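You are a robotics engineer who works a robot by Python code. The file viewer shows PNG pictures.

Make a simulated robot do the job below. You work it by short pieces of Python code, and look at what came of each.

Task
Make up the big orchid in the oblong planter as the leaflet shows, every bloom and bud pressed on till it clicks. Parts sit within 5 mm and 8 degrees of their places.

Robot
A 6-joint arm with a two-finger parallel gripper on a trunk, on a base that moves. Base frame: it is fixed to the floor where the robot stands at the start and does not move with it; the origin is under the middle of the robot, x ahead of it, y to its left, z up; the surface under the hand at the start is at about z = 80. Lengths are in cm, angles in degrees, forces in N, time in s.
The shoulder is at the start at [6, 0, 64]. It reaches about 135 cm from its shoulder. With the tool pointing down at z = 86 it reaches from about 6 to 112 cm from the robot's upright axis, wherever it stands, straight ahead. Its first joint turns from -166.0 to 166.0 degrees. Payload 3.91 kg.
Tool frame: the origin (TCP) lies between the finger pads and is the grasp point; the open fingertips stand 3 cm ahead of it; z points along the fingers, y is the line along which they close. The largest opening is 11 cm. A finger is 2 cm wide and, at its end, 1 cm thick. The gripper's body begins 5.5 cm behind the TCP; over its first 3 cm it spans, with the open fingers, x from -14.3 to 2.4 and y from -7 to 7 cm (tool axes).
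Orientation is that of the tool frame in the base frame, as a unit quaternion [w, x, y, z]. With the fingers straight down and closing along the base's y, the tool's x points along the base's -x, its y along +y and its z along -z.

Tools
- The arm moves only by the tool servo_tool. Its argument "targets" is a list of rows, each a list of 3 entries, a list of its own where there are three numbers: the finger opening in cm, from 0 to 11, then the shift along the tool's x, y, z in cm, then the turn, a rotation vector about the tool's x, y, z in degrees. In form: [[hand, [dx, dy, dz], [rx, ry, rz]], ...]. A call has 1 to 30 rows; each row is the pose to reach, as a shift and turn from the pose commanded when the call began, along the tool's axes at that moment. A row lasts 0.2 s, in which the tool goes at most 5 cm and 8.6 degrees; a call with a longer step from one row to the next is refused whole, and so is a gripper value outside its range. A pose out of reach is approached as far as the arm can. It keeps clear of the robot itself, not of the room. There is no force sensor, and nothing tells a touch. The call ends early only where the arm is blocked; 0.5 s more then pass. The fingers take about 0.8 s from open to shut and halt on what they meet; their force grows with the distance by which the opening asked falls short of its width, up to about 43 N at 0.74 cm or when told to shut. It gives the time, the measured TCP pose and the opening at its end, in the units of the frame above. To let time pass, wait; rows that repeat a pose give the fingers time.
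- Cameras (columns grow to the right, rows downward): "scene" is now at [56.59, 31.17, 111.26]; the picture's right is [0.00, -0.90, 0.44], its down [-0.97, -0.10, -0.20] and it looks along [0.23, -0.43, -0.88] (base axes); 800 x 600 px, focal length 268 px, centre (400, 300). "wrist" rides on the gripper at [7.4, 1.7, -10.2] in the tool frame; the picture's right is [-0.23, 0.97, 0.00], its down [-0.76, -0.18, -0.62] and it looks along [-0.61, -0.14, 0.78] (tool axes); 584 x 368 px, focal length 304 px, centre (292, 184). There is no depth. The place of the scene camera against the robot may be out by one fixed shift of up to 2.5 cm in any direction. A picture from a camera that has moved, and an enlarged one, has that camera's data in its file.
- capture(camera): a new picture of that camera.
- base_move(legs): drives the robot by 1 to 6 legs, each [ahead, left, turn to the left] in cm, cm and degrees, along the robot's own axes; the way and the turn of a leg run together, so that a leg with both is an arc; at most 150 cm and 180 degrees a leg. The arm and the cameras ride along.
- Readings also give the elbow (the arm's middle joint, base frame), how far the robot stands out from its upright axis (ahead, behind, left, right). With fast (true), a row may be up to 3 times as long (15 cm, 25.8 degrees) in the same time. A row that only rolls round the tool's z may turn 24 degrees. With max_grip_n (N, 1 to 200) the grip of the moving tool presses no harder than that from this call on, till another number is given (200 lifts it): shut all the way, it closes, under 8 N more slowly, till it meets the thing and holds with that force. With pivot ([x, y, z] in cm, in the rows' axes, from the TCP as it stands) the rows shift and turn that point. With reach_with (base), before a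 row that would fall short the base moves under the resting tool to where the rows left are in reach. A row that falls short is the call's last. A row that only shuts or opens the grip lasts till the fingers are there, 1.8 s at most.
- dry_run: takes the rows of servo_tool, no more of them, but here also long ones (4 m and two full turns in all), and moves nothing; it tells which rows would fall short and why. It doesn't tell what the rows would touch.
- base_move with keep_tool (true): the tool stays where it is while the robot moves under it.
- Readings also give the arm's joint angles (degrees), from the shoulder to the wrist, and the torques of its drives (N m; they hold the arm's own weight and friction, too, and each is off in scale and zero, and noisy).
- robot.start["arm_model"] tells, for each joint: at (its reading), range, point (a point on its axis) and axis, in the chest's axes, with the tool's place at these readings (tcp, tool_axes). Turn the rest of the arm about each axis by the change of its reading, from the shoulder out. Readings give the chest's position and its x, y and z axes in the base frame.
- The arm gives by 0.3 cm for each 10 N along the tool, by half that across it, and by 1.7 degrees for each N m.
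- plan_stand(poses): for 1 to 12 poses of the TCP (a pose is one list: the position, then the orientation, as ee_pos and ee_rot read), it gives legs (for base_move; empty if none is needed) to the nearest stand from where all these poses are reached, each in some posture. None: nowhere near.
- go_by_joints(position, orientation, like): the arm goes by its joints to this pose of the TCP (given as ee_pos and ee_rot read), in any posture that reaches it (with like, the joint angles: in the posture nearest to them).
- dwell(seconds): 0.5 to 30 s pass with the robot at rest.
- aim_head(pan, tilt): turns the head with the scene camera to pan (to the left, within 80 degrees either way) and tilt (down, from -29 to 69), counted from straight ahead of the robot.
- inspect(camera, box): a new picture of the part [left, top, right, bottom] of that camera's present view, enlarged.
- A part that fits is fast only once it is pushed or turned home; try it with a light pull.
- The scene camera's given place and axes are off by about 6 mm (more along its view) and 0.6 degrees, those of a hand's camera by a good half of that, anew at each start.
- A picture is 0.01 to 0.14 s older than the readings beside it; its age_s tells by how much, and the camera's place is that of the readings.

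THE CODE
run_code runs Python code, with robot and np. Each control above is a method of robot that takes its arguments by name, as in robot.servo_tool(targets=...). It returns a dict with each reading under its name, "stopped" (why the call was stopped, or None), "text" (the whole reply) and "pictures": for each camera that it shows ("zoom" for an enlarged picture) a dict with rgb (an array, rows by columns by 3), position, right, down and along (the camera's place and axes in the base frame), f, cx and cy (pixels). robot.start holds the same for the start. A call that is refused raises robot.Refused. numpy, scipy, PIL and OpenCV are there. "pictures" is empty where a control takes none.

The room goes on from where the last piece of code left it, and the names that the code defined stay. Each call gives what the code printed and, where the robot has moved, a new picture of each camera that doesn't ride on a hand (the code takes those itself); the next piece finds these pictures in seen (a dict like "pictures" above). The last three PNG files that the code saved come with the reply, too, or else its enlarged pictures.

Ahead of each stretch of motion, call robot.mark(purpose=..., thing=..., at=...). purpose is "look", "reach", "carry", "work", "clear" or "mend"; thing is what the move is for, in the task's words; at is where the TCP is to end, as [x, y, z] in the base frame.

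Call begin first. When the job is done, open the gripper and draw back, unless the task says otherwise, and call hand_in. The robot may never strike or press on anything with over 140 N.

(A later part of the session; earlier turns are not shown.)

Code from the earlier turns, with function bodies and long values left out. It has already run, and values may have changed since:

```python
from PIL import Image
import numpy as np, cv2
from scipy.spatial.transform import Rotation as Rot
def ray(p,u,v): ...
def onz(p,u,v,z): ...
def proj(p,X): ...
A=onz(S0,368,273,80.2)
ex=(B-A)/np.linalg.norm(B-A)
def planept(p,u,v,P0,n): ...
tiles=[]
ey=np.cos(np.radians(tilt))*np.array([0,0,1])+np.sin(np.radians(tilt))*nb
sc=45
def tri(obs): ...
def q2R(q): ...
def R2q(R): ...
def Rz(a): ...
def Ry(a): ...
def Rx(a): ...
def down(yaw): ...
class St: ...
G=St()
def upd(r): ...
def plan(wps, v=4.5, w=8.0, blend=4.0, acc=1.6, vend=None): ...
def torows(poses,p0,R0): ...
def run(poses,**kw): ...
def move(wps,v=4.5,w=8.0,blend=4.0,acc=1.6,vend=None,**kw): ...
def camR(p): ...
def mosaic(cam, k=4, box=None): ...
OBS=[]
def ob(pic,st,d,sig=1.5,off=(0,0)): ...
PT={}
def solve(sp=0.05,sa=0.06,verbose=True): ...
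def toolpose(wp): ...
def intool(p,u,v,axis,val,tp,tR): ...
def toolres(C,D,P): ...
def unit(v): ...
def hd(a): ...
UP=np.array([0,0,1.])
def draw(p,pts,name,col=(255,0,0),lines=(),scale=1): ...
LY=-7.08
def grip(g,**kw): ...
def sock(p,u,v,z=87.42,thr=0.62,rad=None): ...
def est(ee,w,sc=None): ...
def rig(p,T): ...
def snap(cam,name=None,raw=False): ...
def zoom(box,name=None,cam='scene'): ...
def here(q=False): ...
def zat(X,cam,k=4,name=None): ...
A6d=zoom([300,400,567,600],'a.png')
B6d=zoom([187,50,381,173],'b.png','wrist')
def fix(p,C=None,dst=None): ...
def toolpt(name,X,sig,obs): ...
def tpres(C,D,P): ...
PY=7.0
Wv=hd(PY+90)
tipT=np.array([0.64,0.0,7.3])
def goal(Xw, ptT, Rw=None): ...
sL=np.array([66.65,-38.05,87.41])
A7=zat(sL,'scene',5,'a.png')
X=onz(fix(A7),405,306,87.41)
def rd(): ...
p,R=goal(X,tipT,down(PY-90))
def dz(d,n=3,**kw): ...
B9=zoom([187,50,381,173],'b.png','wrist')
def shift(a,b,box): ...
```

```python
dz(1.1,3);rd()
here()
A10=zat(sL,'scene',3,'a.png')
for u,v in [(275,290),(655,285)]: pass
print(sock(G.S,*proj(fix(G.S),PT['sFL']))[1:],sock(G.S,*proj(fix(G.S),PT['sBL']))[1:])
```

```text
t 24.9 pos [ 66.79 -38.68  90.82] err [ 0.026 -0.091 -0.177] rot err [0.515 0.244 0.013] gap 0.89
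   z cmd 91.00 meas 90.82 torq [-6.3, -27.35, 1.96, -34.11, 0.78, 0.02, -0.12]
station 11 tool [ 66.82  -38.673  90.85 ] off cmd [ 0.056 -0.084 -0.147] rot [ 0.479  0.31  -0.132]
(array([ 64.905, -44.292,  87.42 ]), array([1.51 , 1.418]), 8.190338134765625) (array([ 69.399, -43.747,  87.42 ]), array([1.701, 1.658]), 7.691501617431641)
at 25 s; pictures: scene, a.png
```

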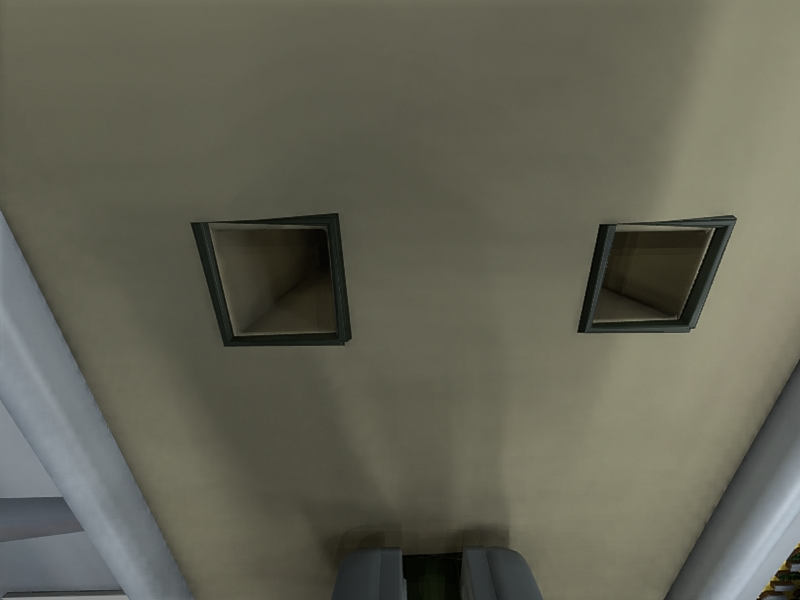

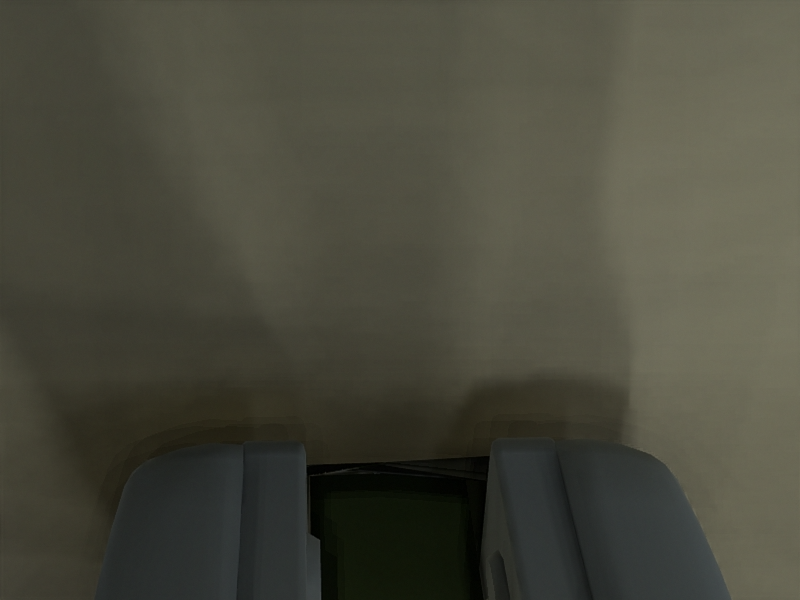

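```python
dz(-0.75,2);rd()
here()
```

```text
t 25.6 pos [ 66.75 -38.68  90.84] err [-0.014 -0.091  0.593] rot err [ 0.45  -0.003 -0.149] gap 0.89
   z cmd 90.25 meas 90.84 torq [-4.8, -20.75, 1.54, -20.84, 0.59, 1.62, -0.14]
station 12 tool [ 66.835 -38.703  90.839] off cmd [ 0.071 -0.114  0.592] rot [ 0.482 -0.075 -0.178]
at 26 s; pictures: scene
```

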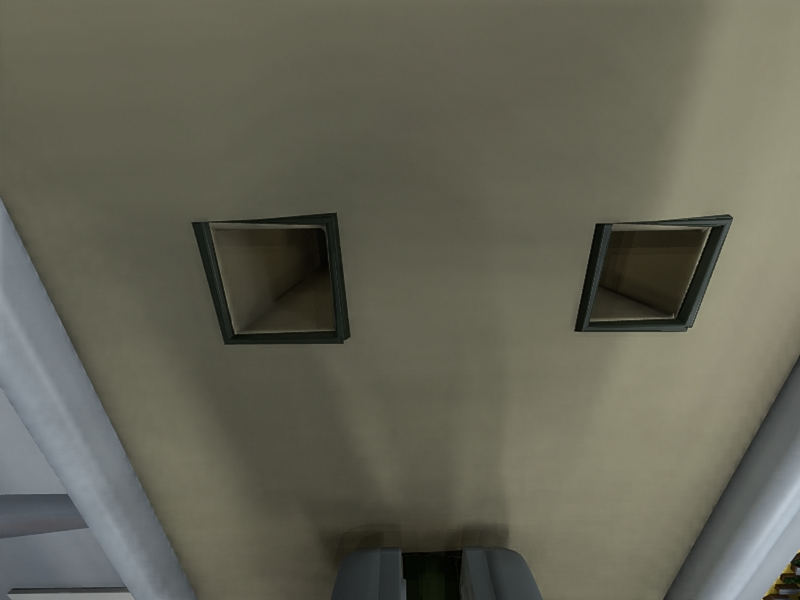

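```python
def leafcrop(x0,y0,x1,y1,k=8):
    gx,gy=np.meshgrid((x0+np.arange((x1-x0)*k)/k)/sc-1,32-(y0+np.arange((y1-y0)*k)/k)/sc)
    X=A+gx[...,None]*ex+gy[...,None]*ey
    o=np.zeros(X.shape,np.uint8)
    for t in tiles:
        uv=proj(t,X).astype(np.float32);h,w=t['rgb'].shape[:2]
        m=(uv[...,0]>=1)&(uv[...,0]<w-1)&(uv[...,1]>=1)&(uv[...,1]<h-1)
        o[m]=cv2.remap(t['rgb'],uv[...,0]-.5,uv[...,1]-.5,cv2.INTER_CUBIC)[m]
    return np.clip(255*(o/255.)**0.6*1.1,0,255).astype(np.uint8)
Image.fromarray(leafcrop(660,330,920,480,4)).save('a.png')
Image.fromarray(leafcrop(400,622+600,700,622+720,4)).save('b.png')
```

```text
at 26 s; pictures: a.png, b.png
```

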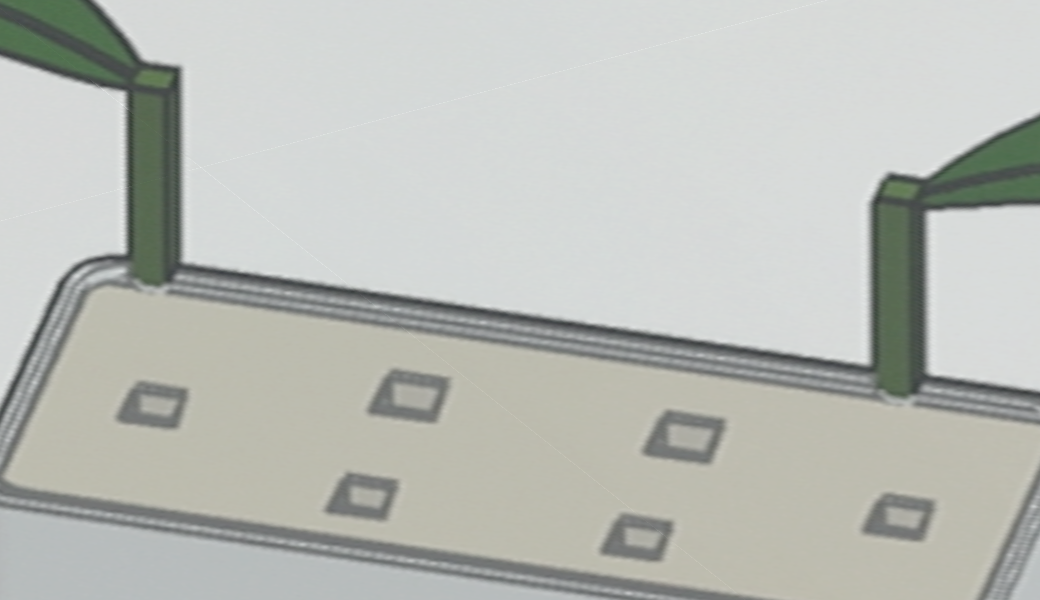

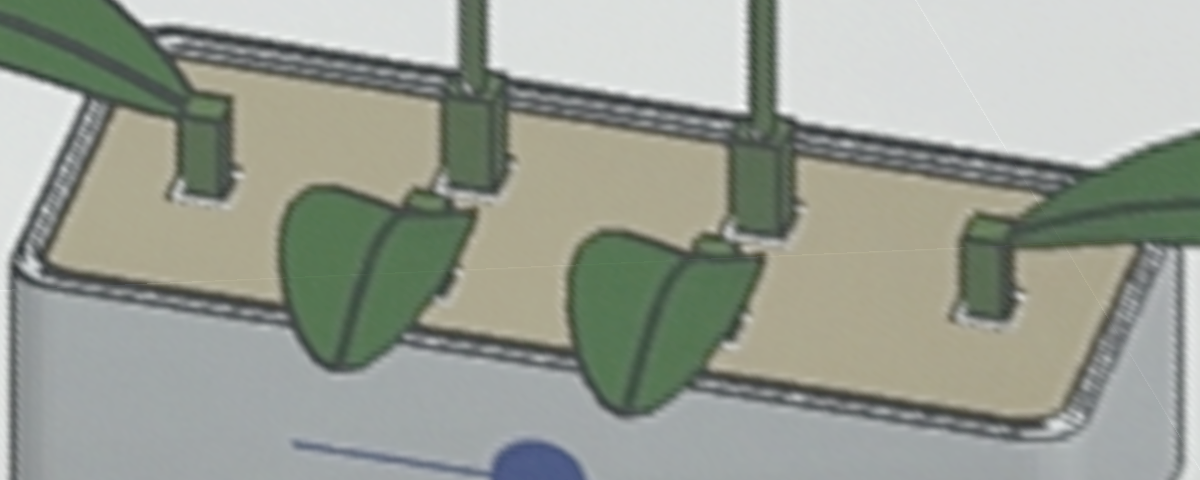

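```python
p0=G.p.copy()
run([(p0-UP*.15,G.R,0),(p0-UP*.3,G.R,0),(p0+UP*.1,G.R,0)])
robot.mark(purpose='clear',thing='long leaf',at=[66.7,-38.6,99])
run([(G.p,G.R,2.6)])
E0=np.array([0,0,0.3])
tgt=PT['leaf1']+0.6*hd(LY)+UP*5.5-E0
pa=G.p+UP*5
move([(pa,None,3.0)],v=3,vend=2.5)
robot.mark(purpose='reach',thing='long leaf',at=list(PT['leaf1']+0.6*hd(LY)+UP*1.3))
move([(pa+[-1,3,6],None,None),(tgt+[0,-3,8],down(LY),None),(tgt,None,None)])
here()
A=None
Aa=zat(PT['leaf1'],'scene',3,'a.png');Bb=zat(PT['leaf1'],'wrist',4,'b.png')
print(proj(fix(Aa),PT['leaf1']),proj(fix(Bb),PT['leaf1']))
```

```text
t 26.5 pos [ 66.76 -38.67  90.72] err [-0.004 -0.081  0.373] rot err [ 0.535 -0.079  0.013] gap 0.89
t 27.2 pos [ 66.75 -38.42  90.42] err [-0.014  0.169  0.073] rot err [ 0.116  0.139 -0.149] gap 2.58
t 28.4 pos [ 66.61 -38.59  95.53] err [-0.154 -0.001  0.183] rot err [ 0.116  0.139 -0.149] gap 3.1
t 32.7 pos [59.32  7.06 92.67] err [-0.185 -0.075  0.601] rot err [-0.229  0.014 -0.259] gap 3.1
station 13 tool [59.353  7.122 92.724] off cmd [-0.152 -0.013  0.655] rot [-0.043  0.109 -0.134]
[400.654 299.783] [291.984 182.838]
at 33 s; pictures: scene, a.png, b.png
```

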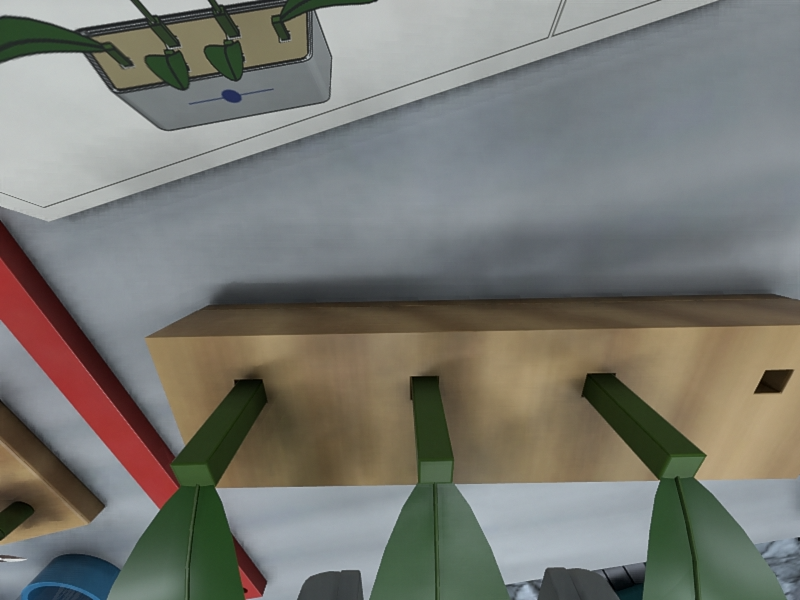

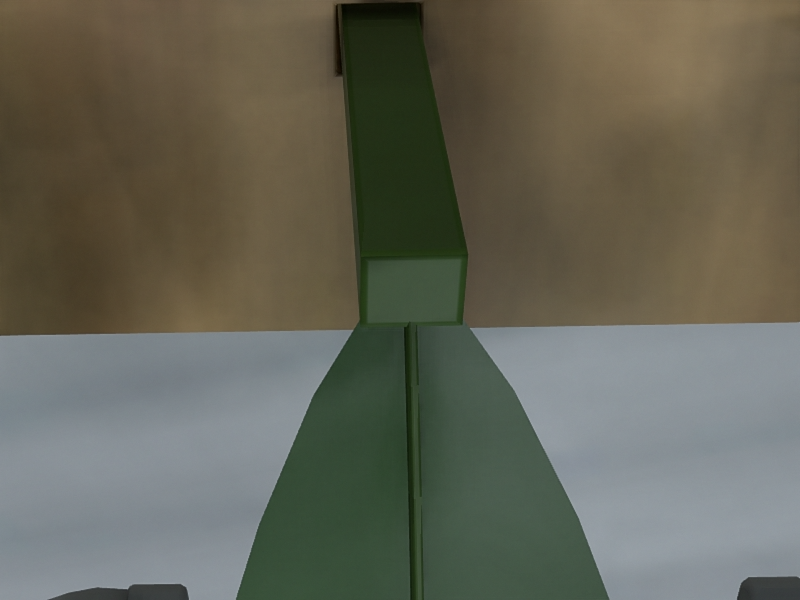

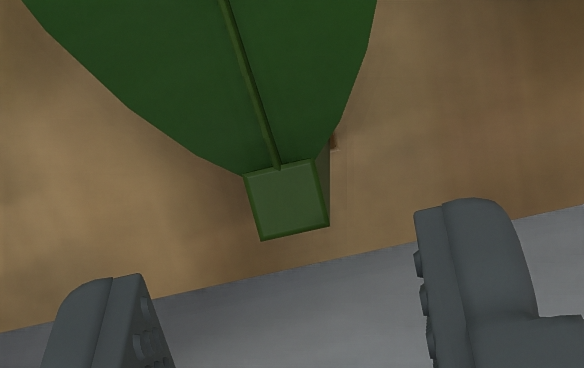

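```python
def tri2(*obs): return tri([(fix(p),u,v) for p,u,v in obs])
X,e=tri2((Aa,412.5,290),(Bb,287,199));print(X,e,G.tR.T@(X-G.tp))
ob(Aa,G.st,dict(leaf1=(412.5,290)));ob(Bb,G.st,dict(leaf1=(287,199)))
ob(G.S,G.st,dict(leaf0=(195,474),leaf2=(682,467),lfBL=(45,207),lbFL=(146,338),lfdiv=(551,37)),0.8)
def pick_leaf(X,yaw,sockX,syaw,name):
    p,R=goal(X,np.array([0.6,0,1.3]),down(yaw))
    move([(p+UP*2.2,R,2.4),(p,None,2.0)],v=2.5,blend=1)
    grip(0);here()
    print('top in tool',G.tR.T@(X-G.tp))
    robot.mark(purpose='carry',thing=name,at=list(sockX+UP*3.6))
    Rg=down(syaw);pre=sockX+UP*1.2-Rg@np.array([0.62,0,7.5])-E0
    p0=G.p.copy()
    move([(p0+UP*4.5,None,None)],v=2.2,vend=2.0)
    hi=pre.copy();hi[2]=103
    move([(np.r_[p0[:2],101],None,None),(np.r_[p0[:2]+[0.5,-6],103.5],None,None),(hi,Rg,None),(pre,None,None)],blend=3)
    here()
pick_leaf(X,LY,PT['sR'],PY+90,'long leaf')
Aa=zat(PT['sR']+UP*.5,'scene',4,'a.png');Bb=zoom([187,50,381,173],'b.png','wrist')
print(proj(fix(Aa),PT['sR']))
```

```text
[59.084  7.076 86.917] [0.01, 0.01] [ 0.251 -0.073  5.808]
t 34.1 pos [59.7   7.12 88.1 ] err [-0.132  0.104  0.539] rot err [-0.049 -0.005 -0.278] gap 2.03
t 34.7 pos [59.72  7.1  88.12] err [-0.112  0.084  0.559] rot err [-0.028  0.338 -0.392] gap 0.92
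station 14 tool [59.754  7.072 88.107] off cmd [-0.077  0.056  0.545] rot [ 0.052  0.301 -0.258]
top in tool [ 0.662 -0.081  1.192]
t 35.9 pos [59.93  7.05 92.45] err [0.098 0.034 0.389] rot err [-0.035  0.223 -0.392] gap 0.92
t 41.3 pos [ 68.72 -56.29  95.91] err [-0.132 -0.056  0.092] rot err [-0.096  0.238 -0.029] gap 0.92
station 15 tool [ 68.741 -56.186  95.908] off cmd [-0.111  0.047  0.09 ] rot [-0.033  0.155 -0.051]
[399.805 258.562]
at 41 s; pictures: scene, a.png, b.png
```

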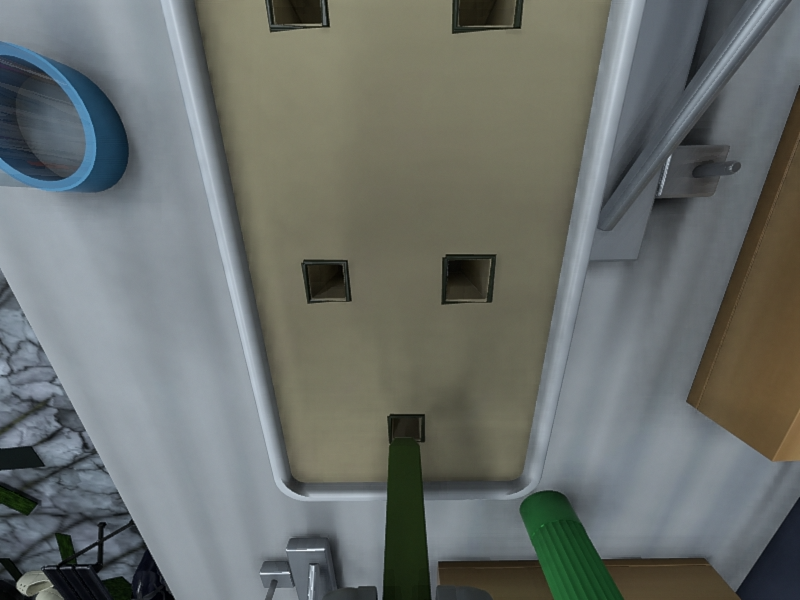

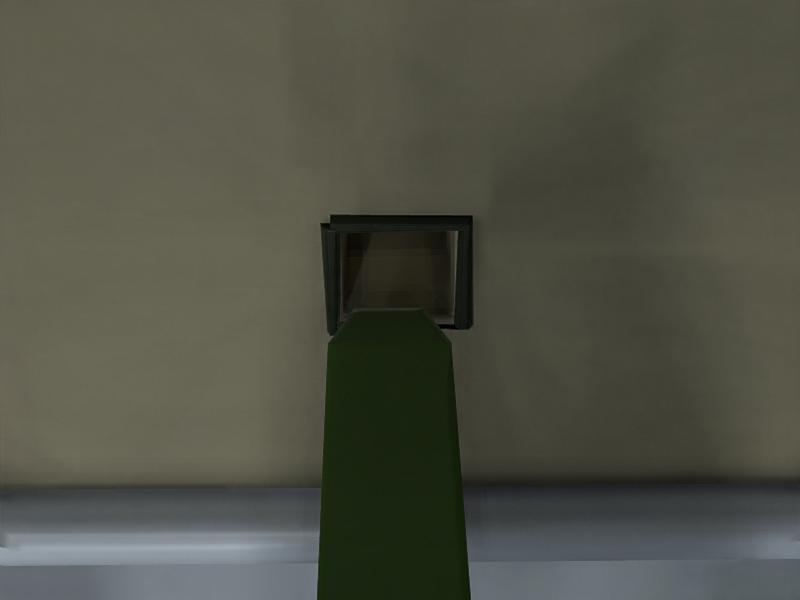

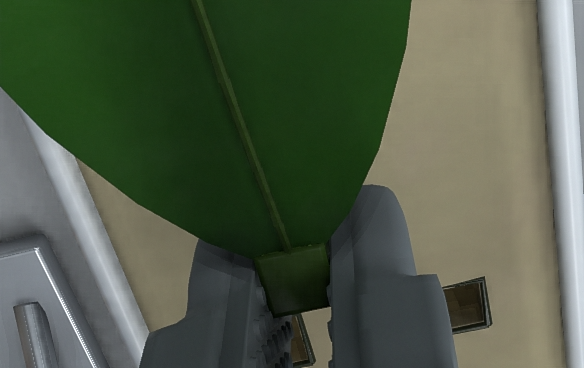

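```python
Ab=zoom([280,200,520,380]);
cF=sock(Ab,*proj(fix(Ab),PT['sFR']));cB=sock(Ab,*proj(fix(Ab),PT['sBR']));print(cF,cB)
ob(Ab,G.st,dict(sFR=cF[0],sBR=cB[0]),2.5);ob(Aa,G.st,dict(sR=(398,275)),3.)
ob(Bb,G.st,dict(sFR=(467,305)),3.)
for o in OBS: o[1]['st']=o[5]
sd=solve(sp=0.07,sa=0.1)
def stalk(p,a,b,wd=1.0):
    A_=intool(p,*a,0,0.1,*p['ee']);B_=intool(p,*b,0,0.1,*p['ee']);c=p['ee'][1].T@(fix(p)['position']-p['ee'][0])
    k=wd/np.linalg.norm(A_-B_);return (A_+B_)/2,c+k*((A_+B_)/2-c)
print(stalk(Aa,(329,344),(451,343)),stalk(A6d,(304.5,73),(402,72)))
print([intool(Bb,*uv,2,1.19,*G.T) for uv in[(255,258),(326,243),(273,317)]])
X=onz(fix(Aa),398,277,87.41);print(X,G.tR.T@(X-G.tp),PT['sR'])
```

```text
(array([156.92 , 272.081]), array([ 65.743, -51.359,  87.42 ]), array([1.475, 1.458]), 7.773128509521484) (array([627.226, 264.819]), array([ 70.201, -50.818,  87.42 ]), array([1.674, 1.658]), 7.938720226287842)
rms 0.5461597918578798 bad [('leaf2', 4, 'scene', array([-2.3,  0.2])), ('sFR', 15, 'wrist', array([-2.5,  0.7]))]
st [-0.554 -0.359 -0.067] +- [0.261 0.195 0.152]
sr [ 0.509 -0.263  0.985] +- [0.119 0.08  0.079]
stl [ 0.21  -0.319  0.928] +- [0.205 0.26  0.153]
wt [ 0.101 -0.038  0.557] +- [0.032 0.04  0.06 ]
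wr [-0.097 -0.157  0.345] +- [0.116 0.088 0.084]
fs [-0.] +- [0.002]
fw [-0.001] +- [0.002]
old [ 0.05  -0.127 -0.009] +- [0.078 0.122 0.097]
hA [-0.037  0.036 -0.033 -0.021 -0.028 -0.069] +- [0.08  0.073 0.097 0.08  0.068 0.074]
sw [ 0.148  0.585 -0.   ] +- [0.007 0.009 0.01 ]
seamL [-0.007  0.012  0.12 ] +- [0.07  0.013 0.057]
seamR [-0.008 -0.008  0.117] +- [0.066 0.015 0.056]
stL [-0.015  0.026 -0.262] +- [0.093 0.016 0.107]
stR [-0.029  0.006 -0.282] +- [0.092 0.021 0.107]
st 0 [ 0.008 -0.056  0.02  -0.015 -0.005  0.006]
st 1 [ 0.022  0.003 -0.045  0.001 -0.038  0.017]
st 2 [-0.053 -0.032 -0.009  0.048  0.004 -0.031]
st 4 [ 0.02   0.098  0.027 -0.03   0.059 -0.011]
st 6 [ 0.019 -0.05   0.015  0.016 -0.046 -0.028]
st 13 [-0.024  0.024  0.002 -0.119 -0.007 -0.017]
st 15 [ 0.005  0.024 -0.012  0.013  0.004  0.006]
(array([ 0.1  , -0.009,  6.998]), array([ 0.01 , -0.008,  6.917])) (array([ 0.1  , -0.004,  6.783]), array([0.046, 0.   , 6.727]))
[array([ 1.169, -0.486,  1.19 ]), array([1.167, 0.514, 1.19 ]), array([ 0.179, -0.498,  1.19 ])]
[ 68.932 -57.081  87.41 ] [ 0.909 -0.104  8.498] [ 68.931 -56.991  87.426]
at 41 s; pictures: 165_zoom.png
```

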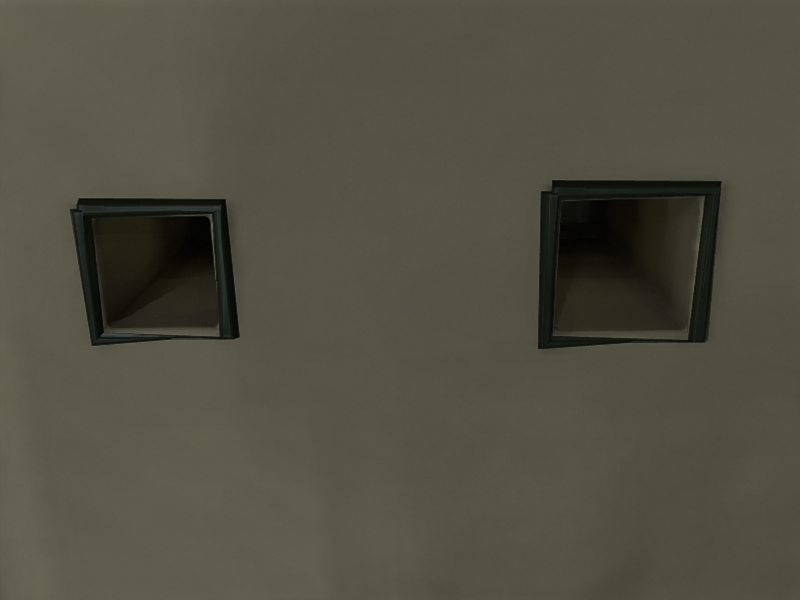

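```python
def insert(X,ptT,Rw,zend,name,v=1.1):
    robot.mark(purpose='work',thing=name,at=[float(X[0]),float(X[1]),float(zend)])
    p,R=goal(X,ptT,Rw)
    pe=p.copy();pe[2]=zend-G.e[2]
    move([(p+UP*0.35,R,None),(pe,None,None)],v=v,blend=0.3,vend=0.3);rd();here()
rd()
insert(np.array([68.93,-57.05,87.41]),np.array([0.57,0,7.5]),down(PY+90),90.4,'long leaf')
```

```text
z cmd 95.82 meas 95.91 torq [-1.99, -29.6, 1.18, -27.33, 0.2, 0.35, -0.14]
t 43.2 pos [ 68.85 -56.4   91.15] err [-0.121  0.131  0.84 ] rot err [-0.973 -0.39  -0.082] gap 0.9
   z cmd 90.31 meas 91.15 torq [0.56, -18.92, 1.9, -15.55, 0.06, -0.2, -0.18]
station 16 tool [ 68.842 -56.45   91.178] off cmd [-0.129  0.082  0.868] rot [-0.948 -0.344 -0.058]
at 43 s; pictures: scene
```

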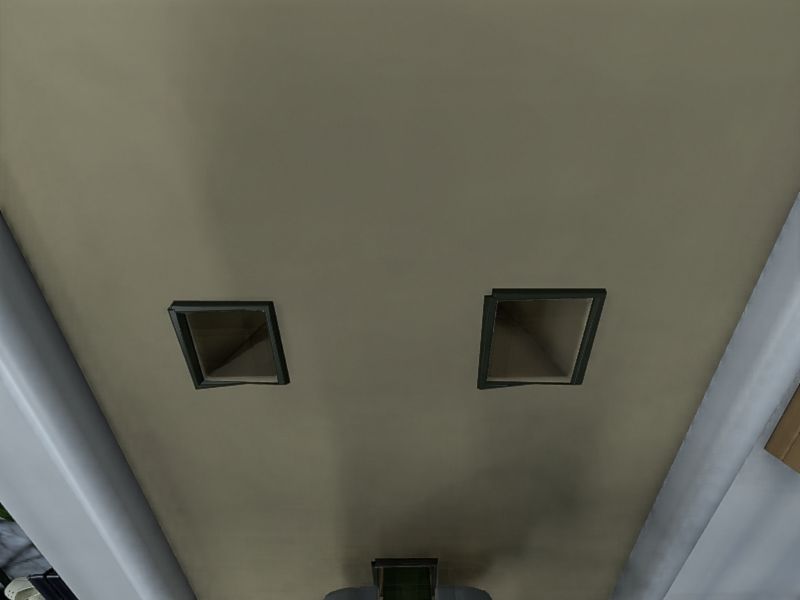

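```python
Rn=Rot.from_rotvec([-1.0,-0.45,0],degrees=True).as_matrix()@G.R
Rh=Rot.from_rotvec([-0.5,-0.22,0],degrees=True).as_matrix()@G.R
run([(G.p+[0,0.02,0.05],Rh,0),(G.p+[0,0.04,0.05],Rn,0)]);rd();here()
```

```text
t 43.9 pos [ 68.84 -56.31  91.04] err [-0.131  0.181  0.68 ] rot err [-0.374 -0.046  0.002] gap 0.9
   z cmd 90.36 meas 91.04 torq [1.32, -21.66, 1.32, -19.69, -0.39, -0.85, -0.18]
station 17 tool [ 68.885 -56.385  91.055] off cmd [-0.086  0.107  0.694] rot [-0.386  0.071 -0.09 ]
at 44 s; pictures: scene
```

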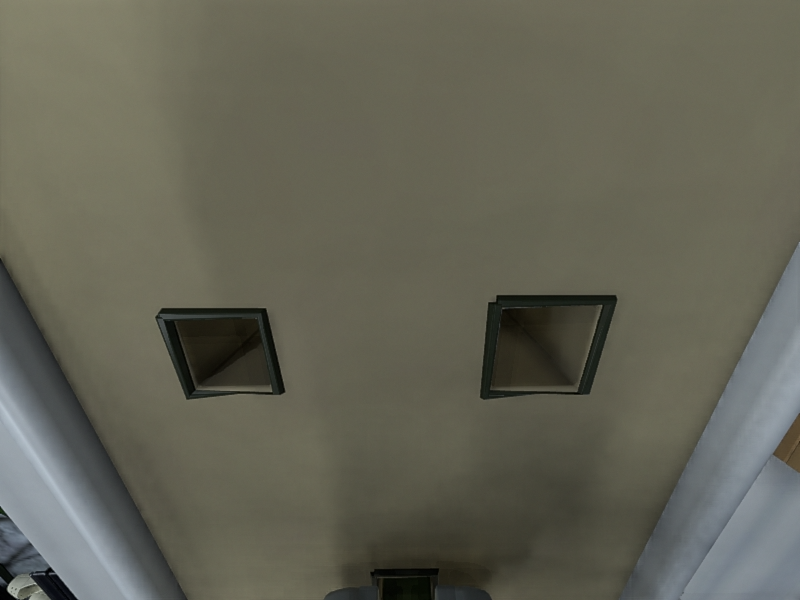

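```python
Rn=Rot.from_rotvec([-0.4,0,0],degrees=True).as_matrix()@G.R
run([(G.p+[0,0.03,-0.25],Rn,0),(G.p+[0,0.05,-0.5],Rn,0)]);rd();here()
Bb=zoom([187,50,381,173],'b.png','wrist')
print([intool(Bb,*uv,2,1.19,*G.T) for uv in[(255,258),(326,243),(273,317)]])
```

```text
t 44.6 pos [ 68.9  -56.4   90.68] err [-0.071  0.041  0.82 ] rot err [-0.478  0.245 -0.165] gap 0.9
   z cmd 89.86 meas 90.68 torq [0.48, -21.52, 1.42, -18.46, 0.06, -0.34, -0.19]
station 18 tool [ 68.923 -56.285  90.707] off cmd [-0.048  0.156  0.847] rot [-0.481  0.162 -0.155]
[array([ 1.169, -0.486,  1.19 ]), array([1.167, 0.514, 1.19 ]), array([ 0.179, -0.498,  1.19 ])]
at 45 s; pictures: scene, b.png
```

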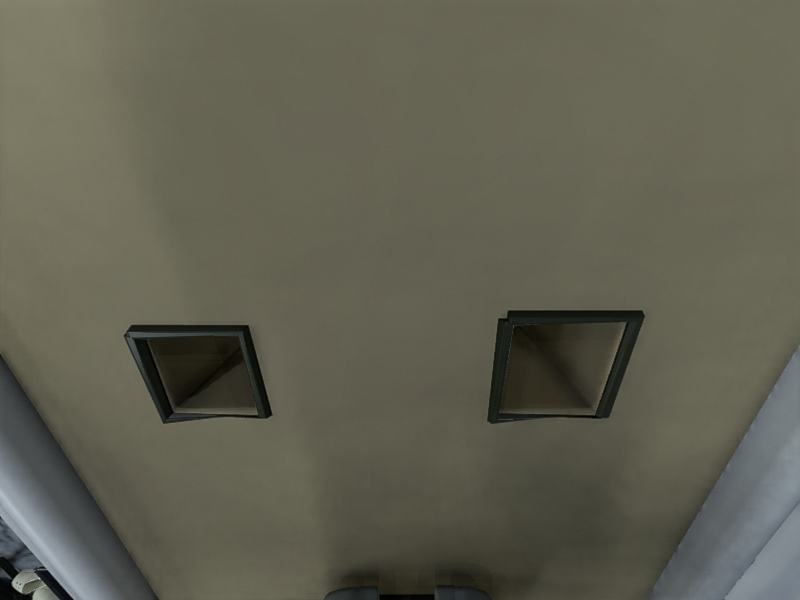

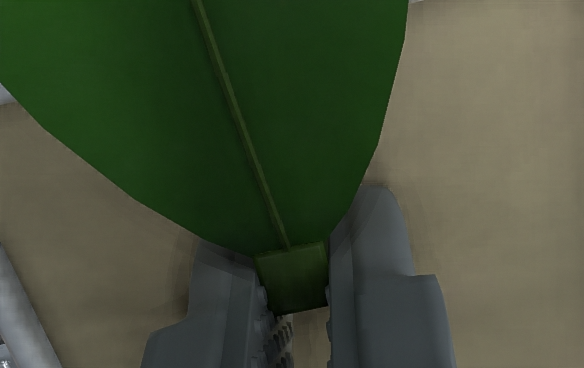

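```python
def release(name,ez=None,g=2.8,up=5):
    # ease off the press, open, and start upward
    robot.mark(purpose='clear',thing=name,at=list(G.tp+UP*(up+3)))
    rel=G.e[2]-ez
    run([(G.p+UP*rel,G.R,G.g)])
    run([(G.p,G.R,g)])
release('long leaf',0.1)
def go_leaf(n):
    tgt=PT[n]+0.6*hd(LY)+UP*5.3-np.array([-0.12,0,0.55])
    robot.mark(purpose='reach',thing='short leaf',at=list(PT[n]+0.6*hd(LY)+UP*1.3))
    pa=G.p.copy()
    move([(pa+UP*5.5,None,3.0),(np.r_[pa[:2]+[-1,3],103],None,None),(np.r_[tgt[:2]+[0,-3],101],down(LY),None),(tgt,None,None)],blend=3)
    here()
    a=zat(PT[n],'scene',3,'a.png');b=zat(PT[n],'wrist',4,'b.png')
    print(proj(fix(a),PT[n]),proj(fix(b),PT[n]));return a,b
Aa,Bb=go_leaf('leaf2')
```

```text
t 45.2 pos [ 68.93 -56.41  90.69] err [-0.041  0.031  0.083] rot err [-0.326  0.417 -0.167] gap 0.9
t 45.9 pos [ 68.94 -56.48  90.79] err [-0.031 -0.039  0.183] rot err [ 0.266  0.047 -0.245] gap 2.79
t 51.2 pos [59.03  0.23 92.01] err [0.098 0.159 0.328] rot err [ 0.236  0.1   -0.03 ] gap 2.99
station 19 tool [59.023  0.207 92.003] off cmd [0.091 0.136 0.321] rot [0.215 0.199 0.001]
[399.563 335.715] [293.168 183.562]
at 51 s; pictures: scene, a.png, b.png
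```

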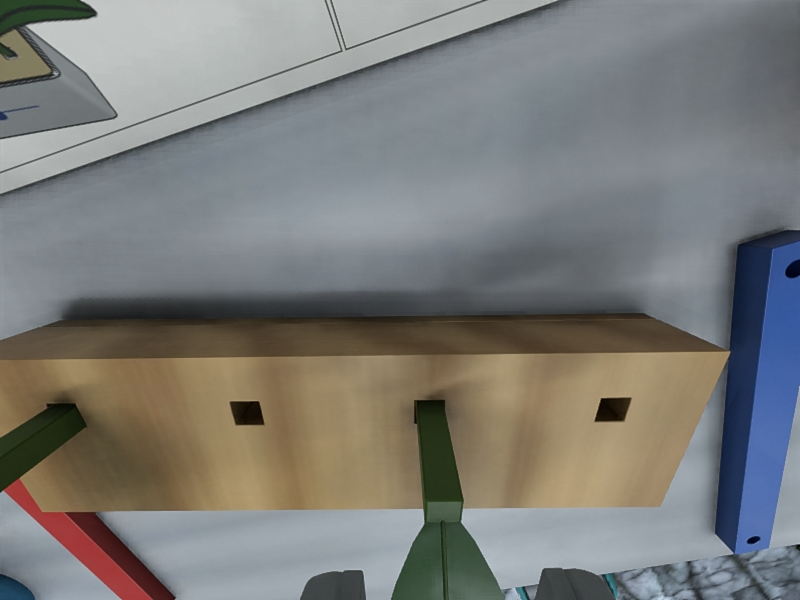

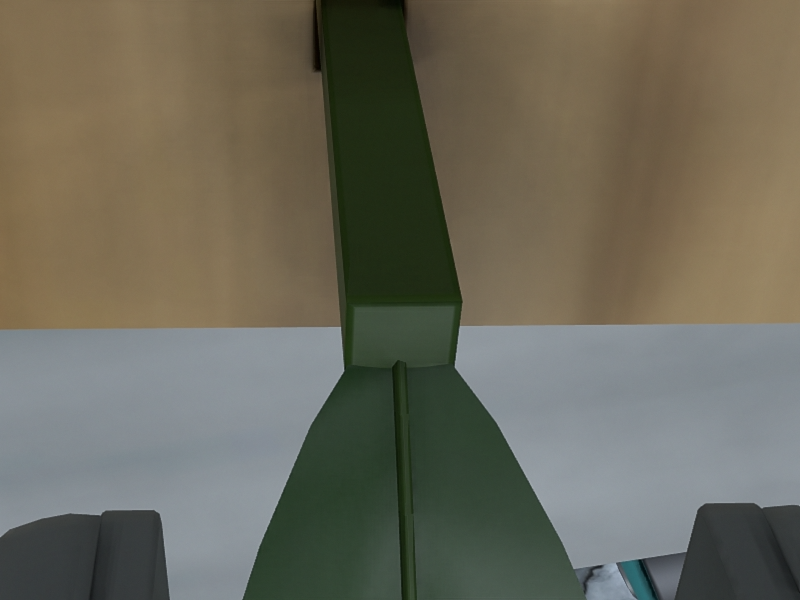

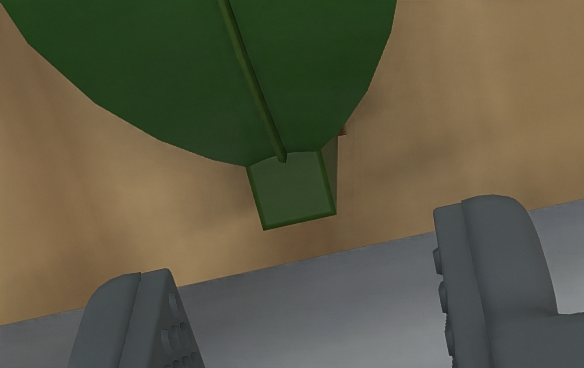

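```python
X,e=tri2((Aa,402,336),(Bb,291.5,189.5));print(X,e,G.tR.T@(X-G.tp))
def pick_leaf(X,yaw,sockX,syaw,name):
    p,R=goal(X,np.array([0.6,0,1.3]),down(yaw))
    move([(p+UP*2.0,R,2.4),(p,None,2.0)],v=2.5,blend=1)
    grip(0);here();G.top=G.tR.T@(X-G.tp)
    print('top in tool',G.top)
    robot.mark(purpose='carry',thing=name,at=list(sockX+UP*3.6))
    Rg=down(syaw)@Ry(1.2);pre=sockX+UP*1.2-Rg@np.array([0.55,0,7.5])-np.array([0,0,0.1])
    p0=G.p.copy()
    hi=pre.copy();hi[2]=102.5
    move([(p0+UP*4.5,None,None)],v=2.2,vend=2.0)
    move([(np.r_[p0[:2],101],None,None),(np.r_[p0[:2]+[0.5,-6],103],None,None),(hi,Rg,None),(pre,None,None)],blend=3)
    here()
    a=zat(sockX+UP*.5,'scene',4,'a.png');b=zoom([187,50,381,173],'b.png','wrist');print(proj(fix(a),sockX));return a,b
Aa,Bb=pick_leaf(X,LY,PT['sFR'],PY,'short leaf');print(G.last['stands out'])
```

```text
[58.269  0.113 86.971] [0.01, 0.01] [ 0.717 -0.203  5.034]
t 52.6 pos [58.95  0.12 88.27] err [0.176 0.216 0.32 ] rot err [0.208 0.084 0.086] gap 2.02
t 53.2 pos [58.95  0.11 88.28] err [0.176 0.206 0.33 ] rot err [0.208 0.084 0.086] gap 0.9
station 20 tool [58.964  0.037 88.317] off cmd [0.19  0.134 0.367] rot [0.327 0.118 0.023]
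top in tool [ 0.7   -0.013  1.346]
t 54.5 pos [58.91 -0.02 92.83] err [0.136 0.076 0.38 ] rot err [0.1   0.206 0.086] gap 0.89
t 59.5 pos [ 66.61 -51.29  96.03] err [ 0.174 -0.051  0.027] rot err [ 0.305 -0.033 -0.008] gap 0.89
station 21 tool [ 66.536 -51.259  96.041] off cmd [ 0.099 -0.019  0.038] rot [ 0.336 -0.006 -0.073]
[396.185 258.752]
[76.2, 30.5, 30.5, 40.6]
at 60 s; pictures: scene, a.png, b.png
```

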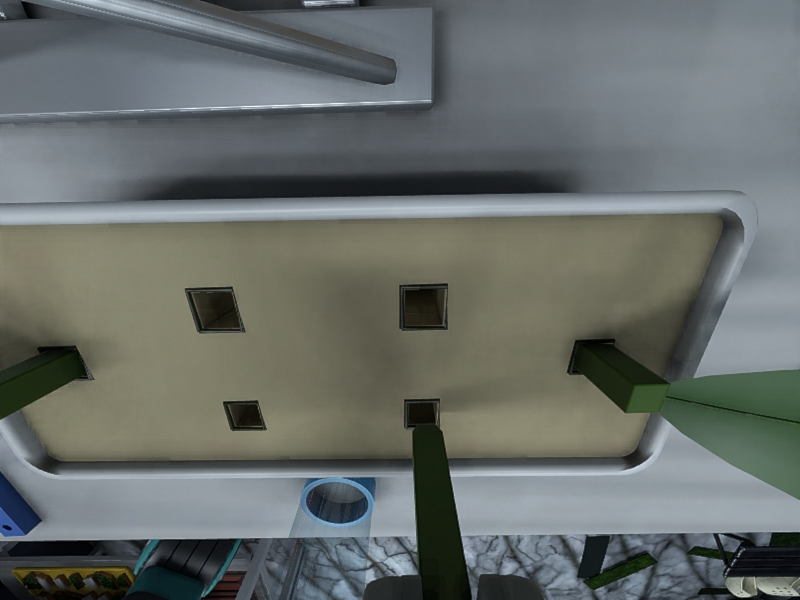

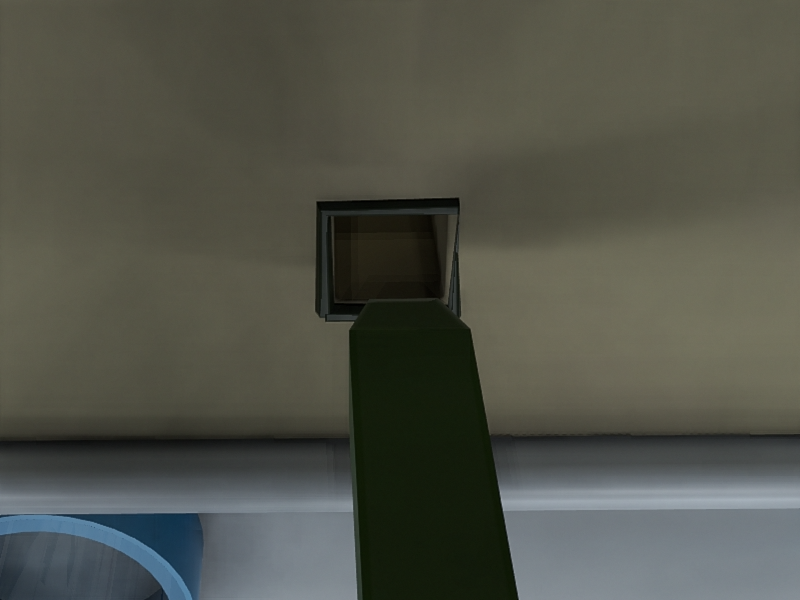

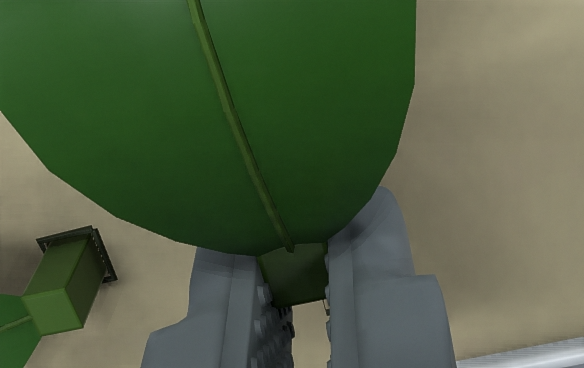

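```python
print(stalk(Aa,(350,331),(471,329)))
print([intool(Bb,*uv,2,1.35,*G.T) for uv in[(276,309),(327,298)]])
X=onz(fix(Aa),390.5,261,87.41);print(X,G.tR.T@(X-G.tp),PT['sFR'])
print('right leaf top',tri2((Bb,53,313),(G.S,647,398)))
print([onz(fix(G.S),u,v,87.41) for u,v in [(591,358),(245,416),(216,310),(424,307)]])
z=zoom([0,320,160,440],'a.png');z2=zoom([380,0,584,129],'b.png','wrist');Image.fromarray(G.W['rgb']).save('c.png')
```

```text
(array([ 0.1  , -0.014,  7.244]), array([-0.018, -0.001,  7.13 ]))
[array([ 0.202, -0.453,  1.35 ]), array([0.211, 0.309, 1.35 ])]
[ 65.695 -51.275  87.41 ] [0.663 0.035 8.646] [ 65.735 -51.326  87.416]
right leaf top (array([ 69.   , -57.009,  89.602]), [0.01, 0.01])
[array([ 68.877, -56.92 ,  87.41 ]), array([ 64.859, -44.315,  87.41 ]), array([ 69.367, -43.801,  87.41 ]), array([ 70.204, -50.718,  87.41 ])]
at 60 s; pictures: a.png, b.png, c.png
```

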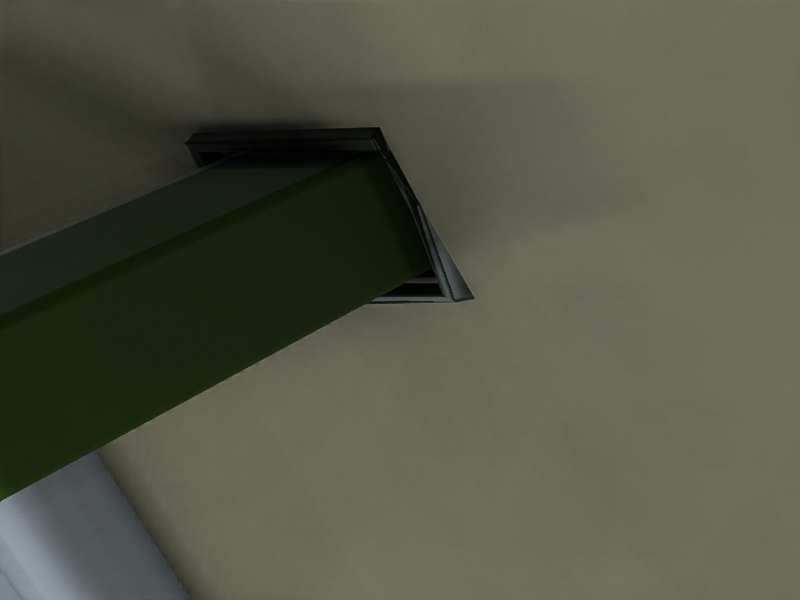

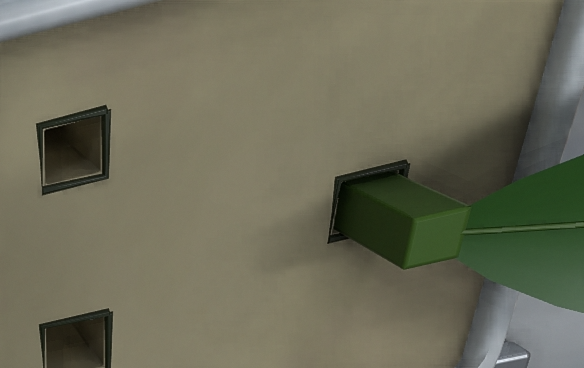

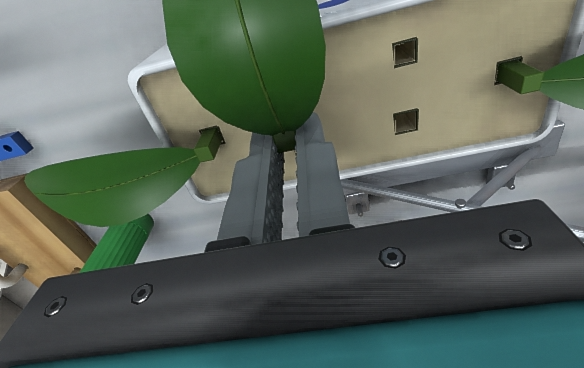

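```python
def heightat(p,u,v,xy):
    q=fix(p);d=ray(q,u,v);t=(np.asarray(xy[:2])-q['position'][:2])@d[:2]/(d[:2]@d[:2]);return q['position']+t*d
print('left leaf top',heightat(z2,438,238,PT['sL']+0.05*Wv))
rd()
insert(np.array([65.71,-51.29,87.41]),np.array([0.5,0,7.6]),down(PY)@Ry(1.8),90.35,'short leaf')
```

```text
left leaf top [ 66.627 -38.062  89.671]
   z cmd 96.00 meas 96.03 torq [-2.23, -25.62, 1.65, -28.42, 0.16, 0.14, -0.14]
t 61.2 pos [ 66.31 -51.22  91.01] err [-0.034 -0.039  0.698] rot err [-0.009 -0.106 -0.19 ] gap 0.9
   z cmd 90.31 meas 91.01 torq [-3.08, -22.81, 1.38, -19.26, 0.8, 0.65, -0.22]
station 22 tool [ 66.368 -51.129  90.999] off cmd [0.025 0.052 0.687] rot [ 0.05  -0.013 -0.17 ]
at 61 s; pictures: scene
```

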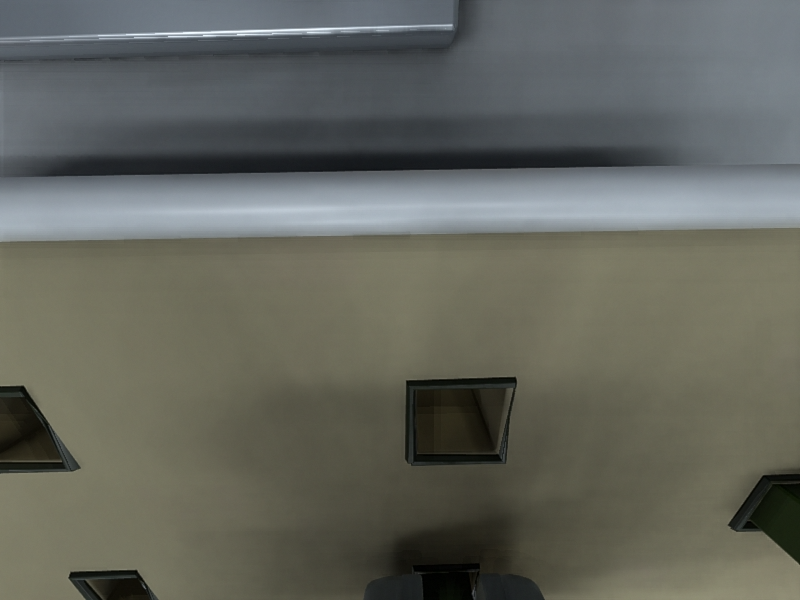

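```python
dz(-0.45,2);rd();here()
```

```text
t 61.7 pos [ 66.29 -51.21  91.01] err [-0.054 -0.029  1.148] rot err [-0.008 -0.105 -0.075] gap 0.9
   z cmd 89.86 meas 91.01 torq [-3.48, -17.31, 1.13, -13.75, 0.8, 0.7, -0.16]
station 23 tool [ 66.345 -51.184  91.016] off cmd [ 0.001 -0.003  1.154] rot [-0.01  -0.163 -0.117]
at 62 s; pictures: scene
```

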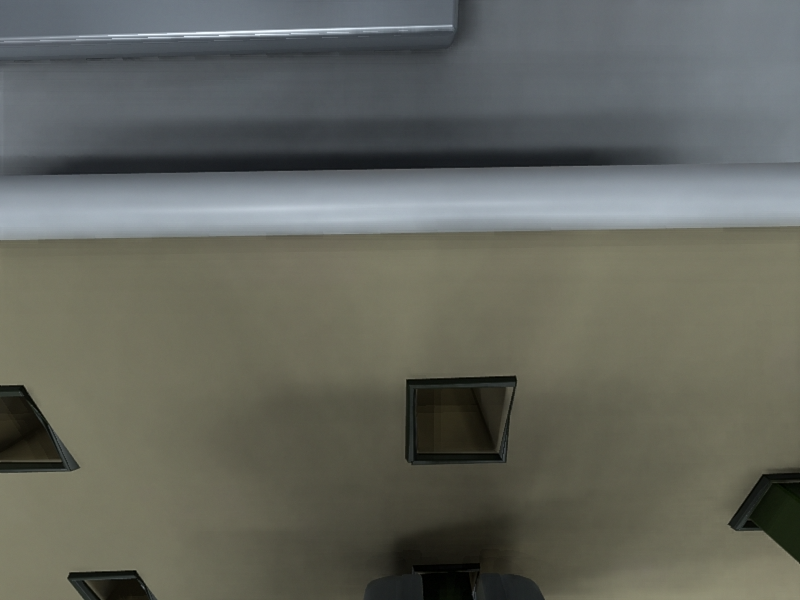

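```python
release('short leaf',0.05)
Aa,Bb=go_leaf('leaf0')
```

```text
t 62.5 pos [ 66.28 -51.11  91.37] err [-0.064  0.071  0.404] rot err [ 0.334 -0.084 -0.195] gap 0.9
t 63.1 pos [ 66.38 -51.21  91.4 ] err [ 0.036 -0.029  0.434] rot err [ 0.334 -0.084 -0.195] gap 2.78
t 68.6 pos [60.68 14.08 92.12] err [0.033 0.135 0.532] rot err [ 0.    0.   -0.03] gap 2.99
station 24 tool [60.634 14.052 92.135] off cmd [-0.013  0.107  0.548] rot [-0.001 -0.031 -0.173]
[400.435 303.523] [291.132 184.893]
at 69 s; pictures: scene, a.png, b.png
```

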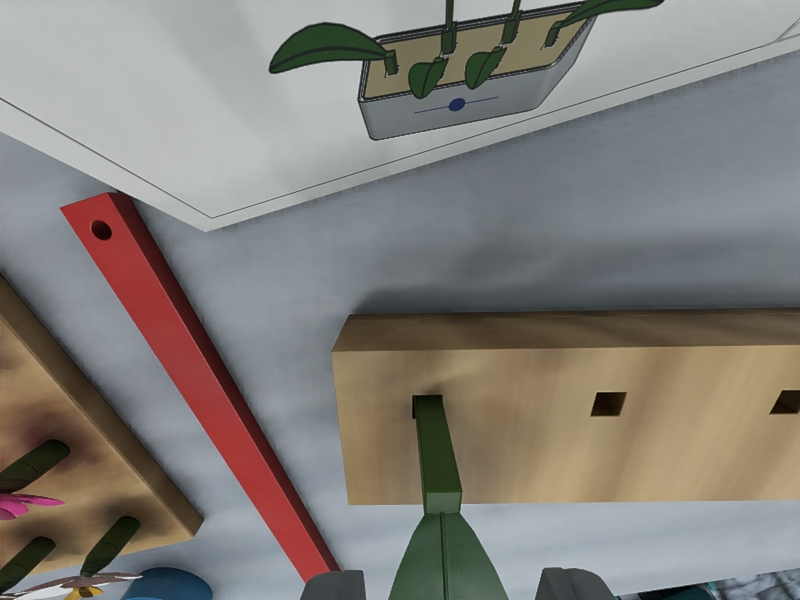

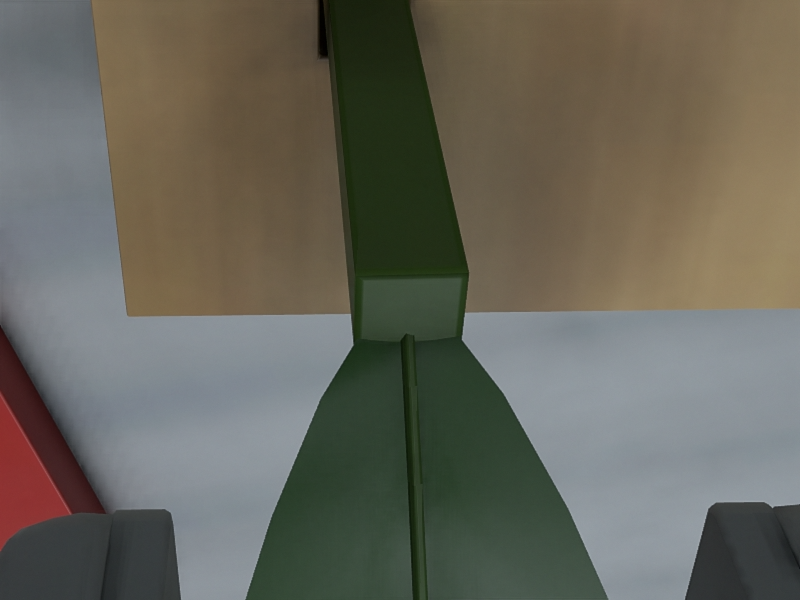

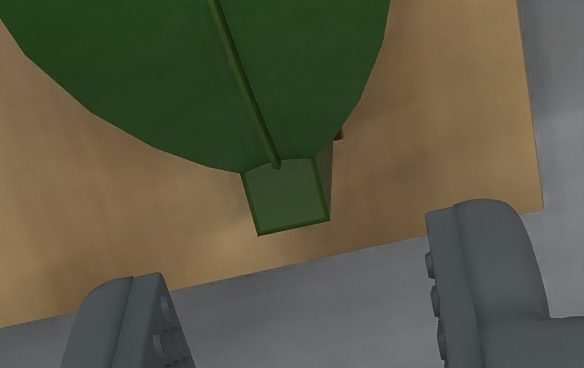

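```python
X,e=tri2((Aa,410,308),(Bb,285.5,196));print(X,e,G.tR.T@(X-G.tp))
ob(G.S,G.st,dict(redfar=(101,229.5),lfBL=(210,217),lbFL=(332,352)),0.8);ob(Aa,G.st,dict(leaf0=(410,308)));ob(Bb,G.st,dict(leaf0=(285.5,196),lbFL=(543,209)))
F24=zoom([0,420,240,600],'a.png');W24=G.W;S24=G.S;Image.fromarray(G.W['rgb']).save('b.png');G24=zoom([438,0,584,92],'c.png','wrist')
```

```text
[60.009 13.926 86.938] [0.01, 0.01] [ 0.607 -0.205  5.197]
at 69 s; pictures: a.png, b.png, c.png
```

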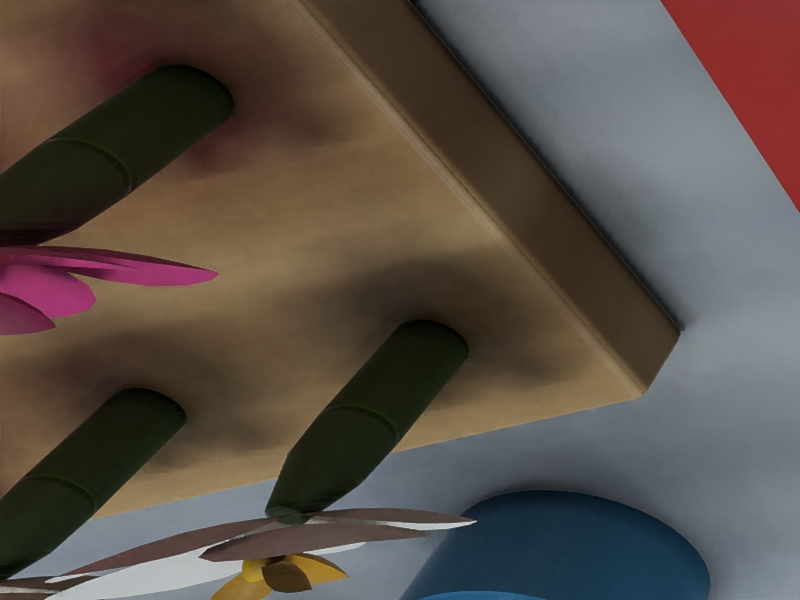

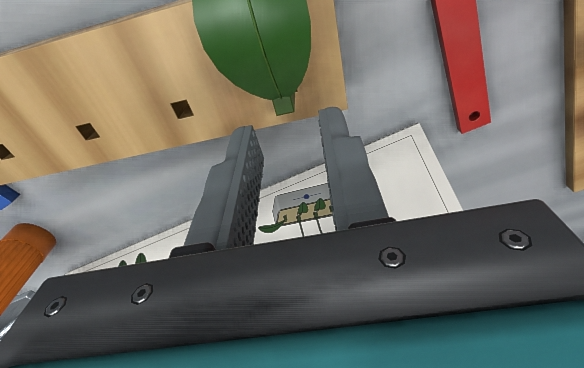

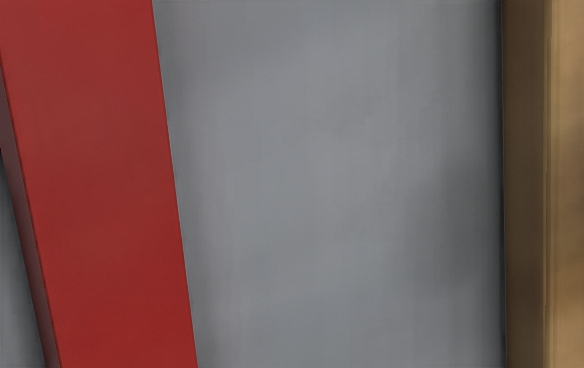

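```python
Aa,Bb=pick_leaf(X,LY,PT['sFL'],PY,'short leaf')
Image.fromarray(G.W['rgb']).save('c.png')
```

```text
t 70.0 pos [60.53 13.72 88.25] err [-0.087 -0.025  0.56 ] rot err [-0.109  0.09  -0.088] gap 2.03
t 70.6 pos [60.55 13.71 88.24] err [-0.067 -0.035  0.55 ] rot err [ 0.349  0.063 -0.202] gap 0.9
station 25 tool [60.62  13.777 88.254] off cmd [0.002 0.032 0.564] rot [ 0.387  0.066 -0.21 ]
top in tool [0.621 0.063 1.319]
t 72.0 pos [60.8  13.79 92.64] err [0.183 0.045 0.45 ] rot err [ 0.342 -0.052 -0.088] gap 0.89
t 76.9 pos [ 65.64 -44.23  96.24] err [0.033 0.065 0.219] rot err [ 0.305 -0.033 -0.008] gap 0.89
station 26 tool [ 65.618 -44.181  96.241] off cmd [0.01  0.114 0.22 ] rot [0.204 0.037 0.018]
[395.093 262.31 ]
at 77 s; pictures: scene, a.png, b.png, c.png
```

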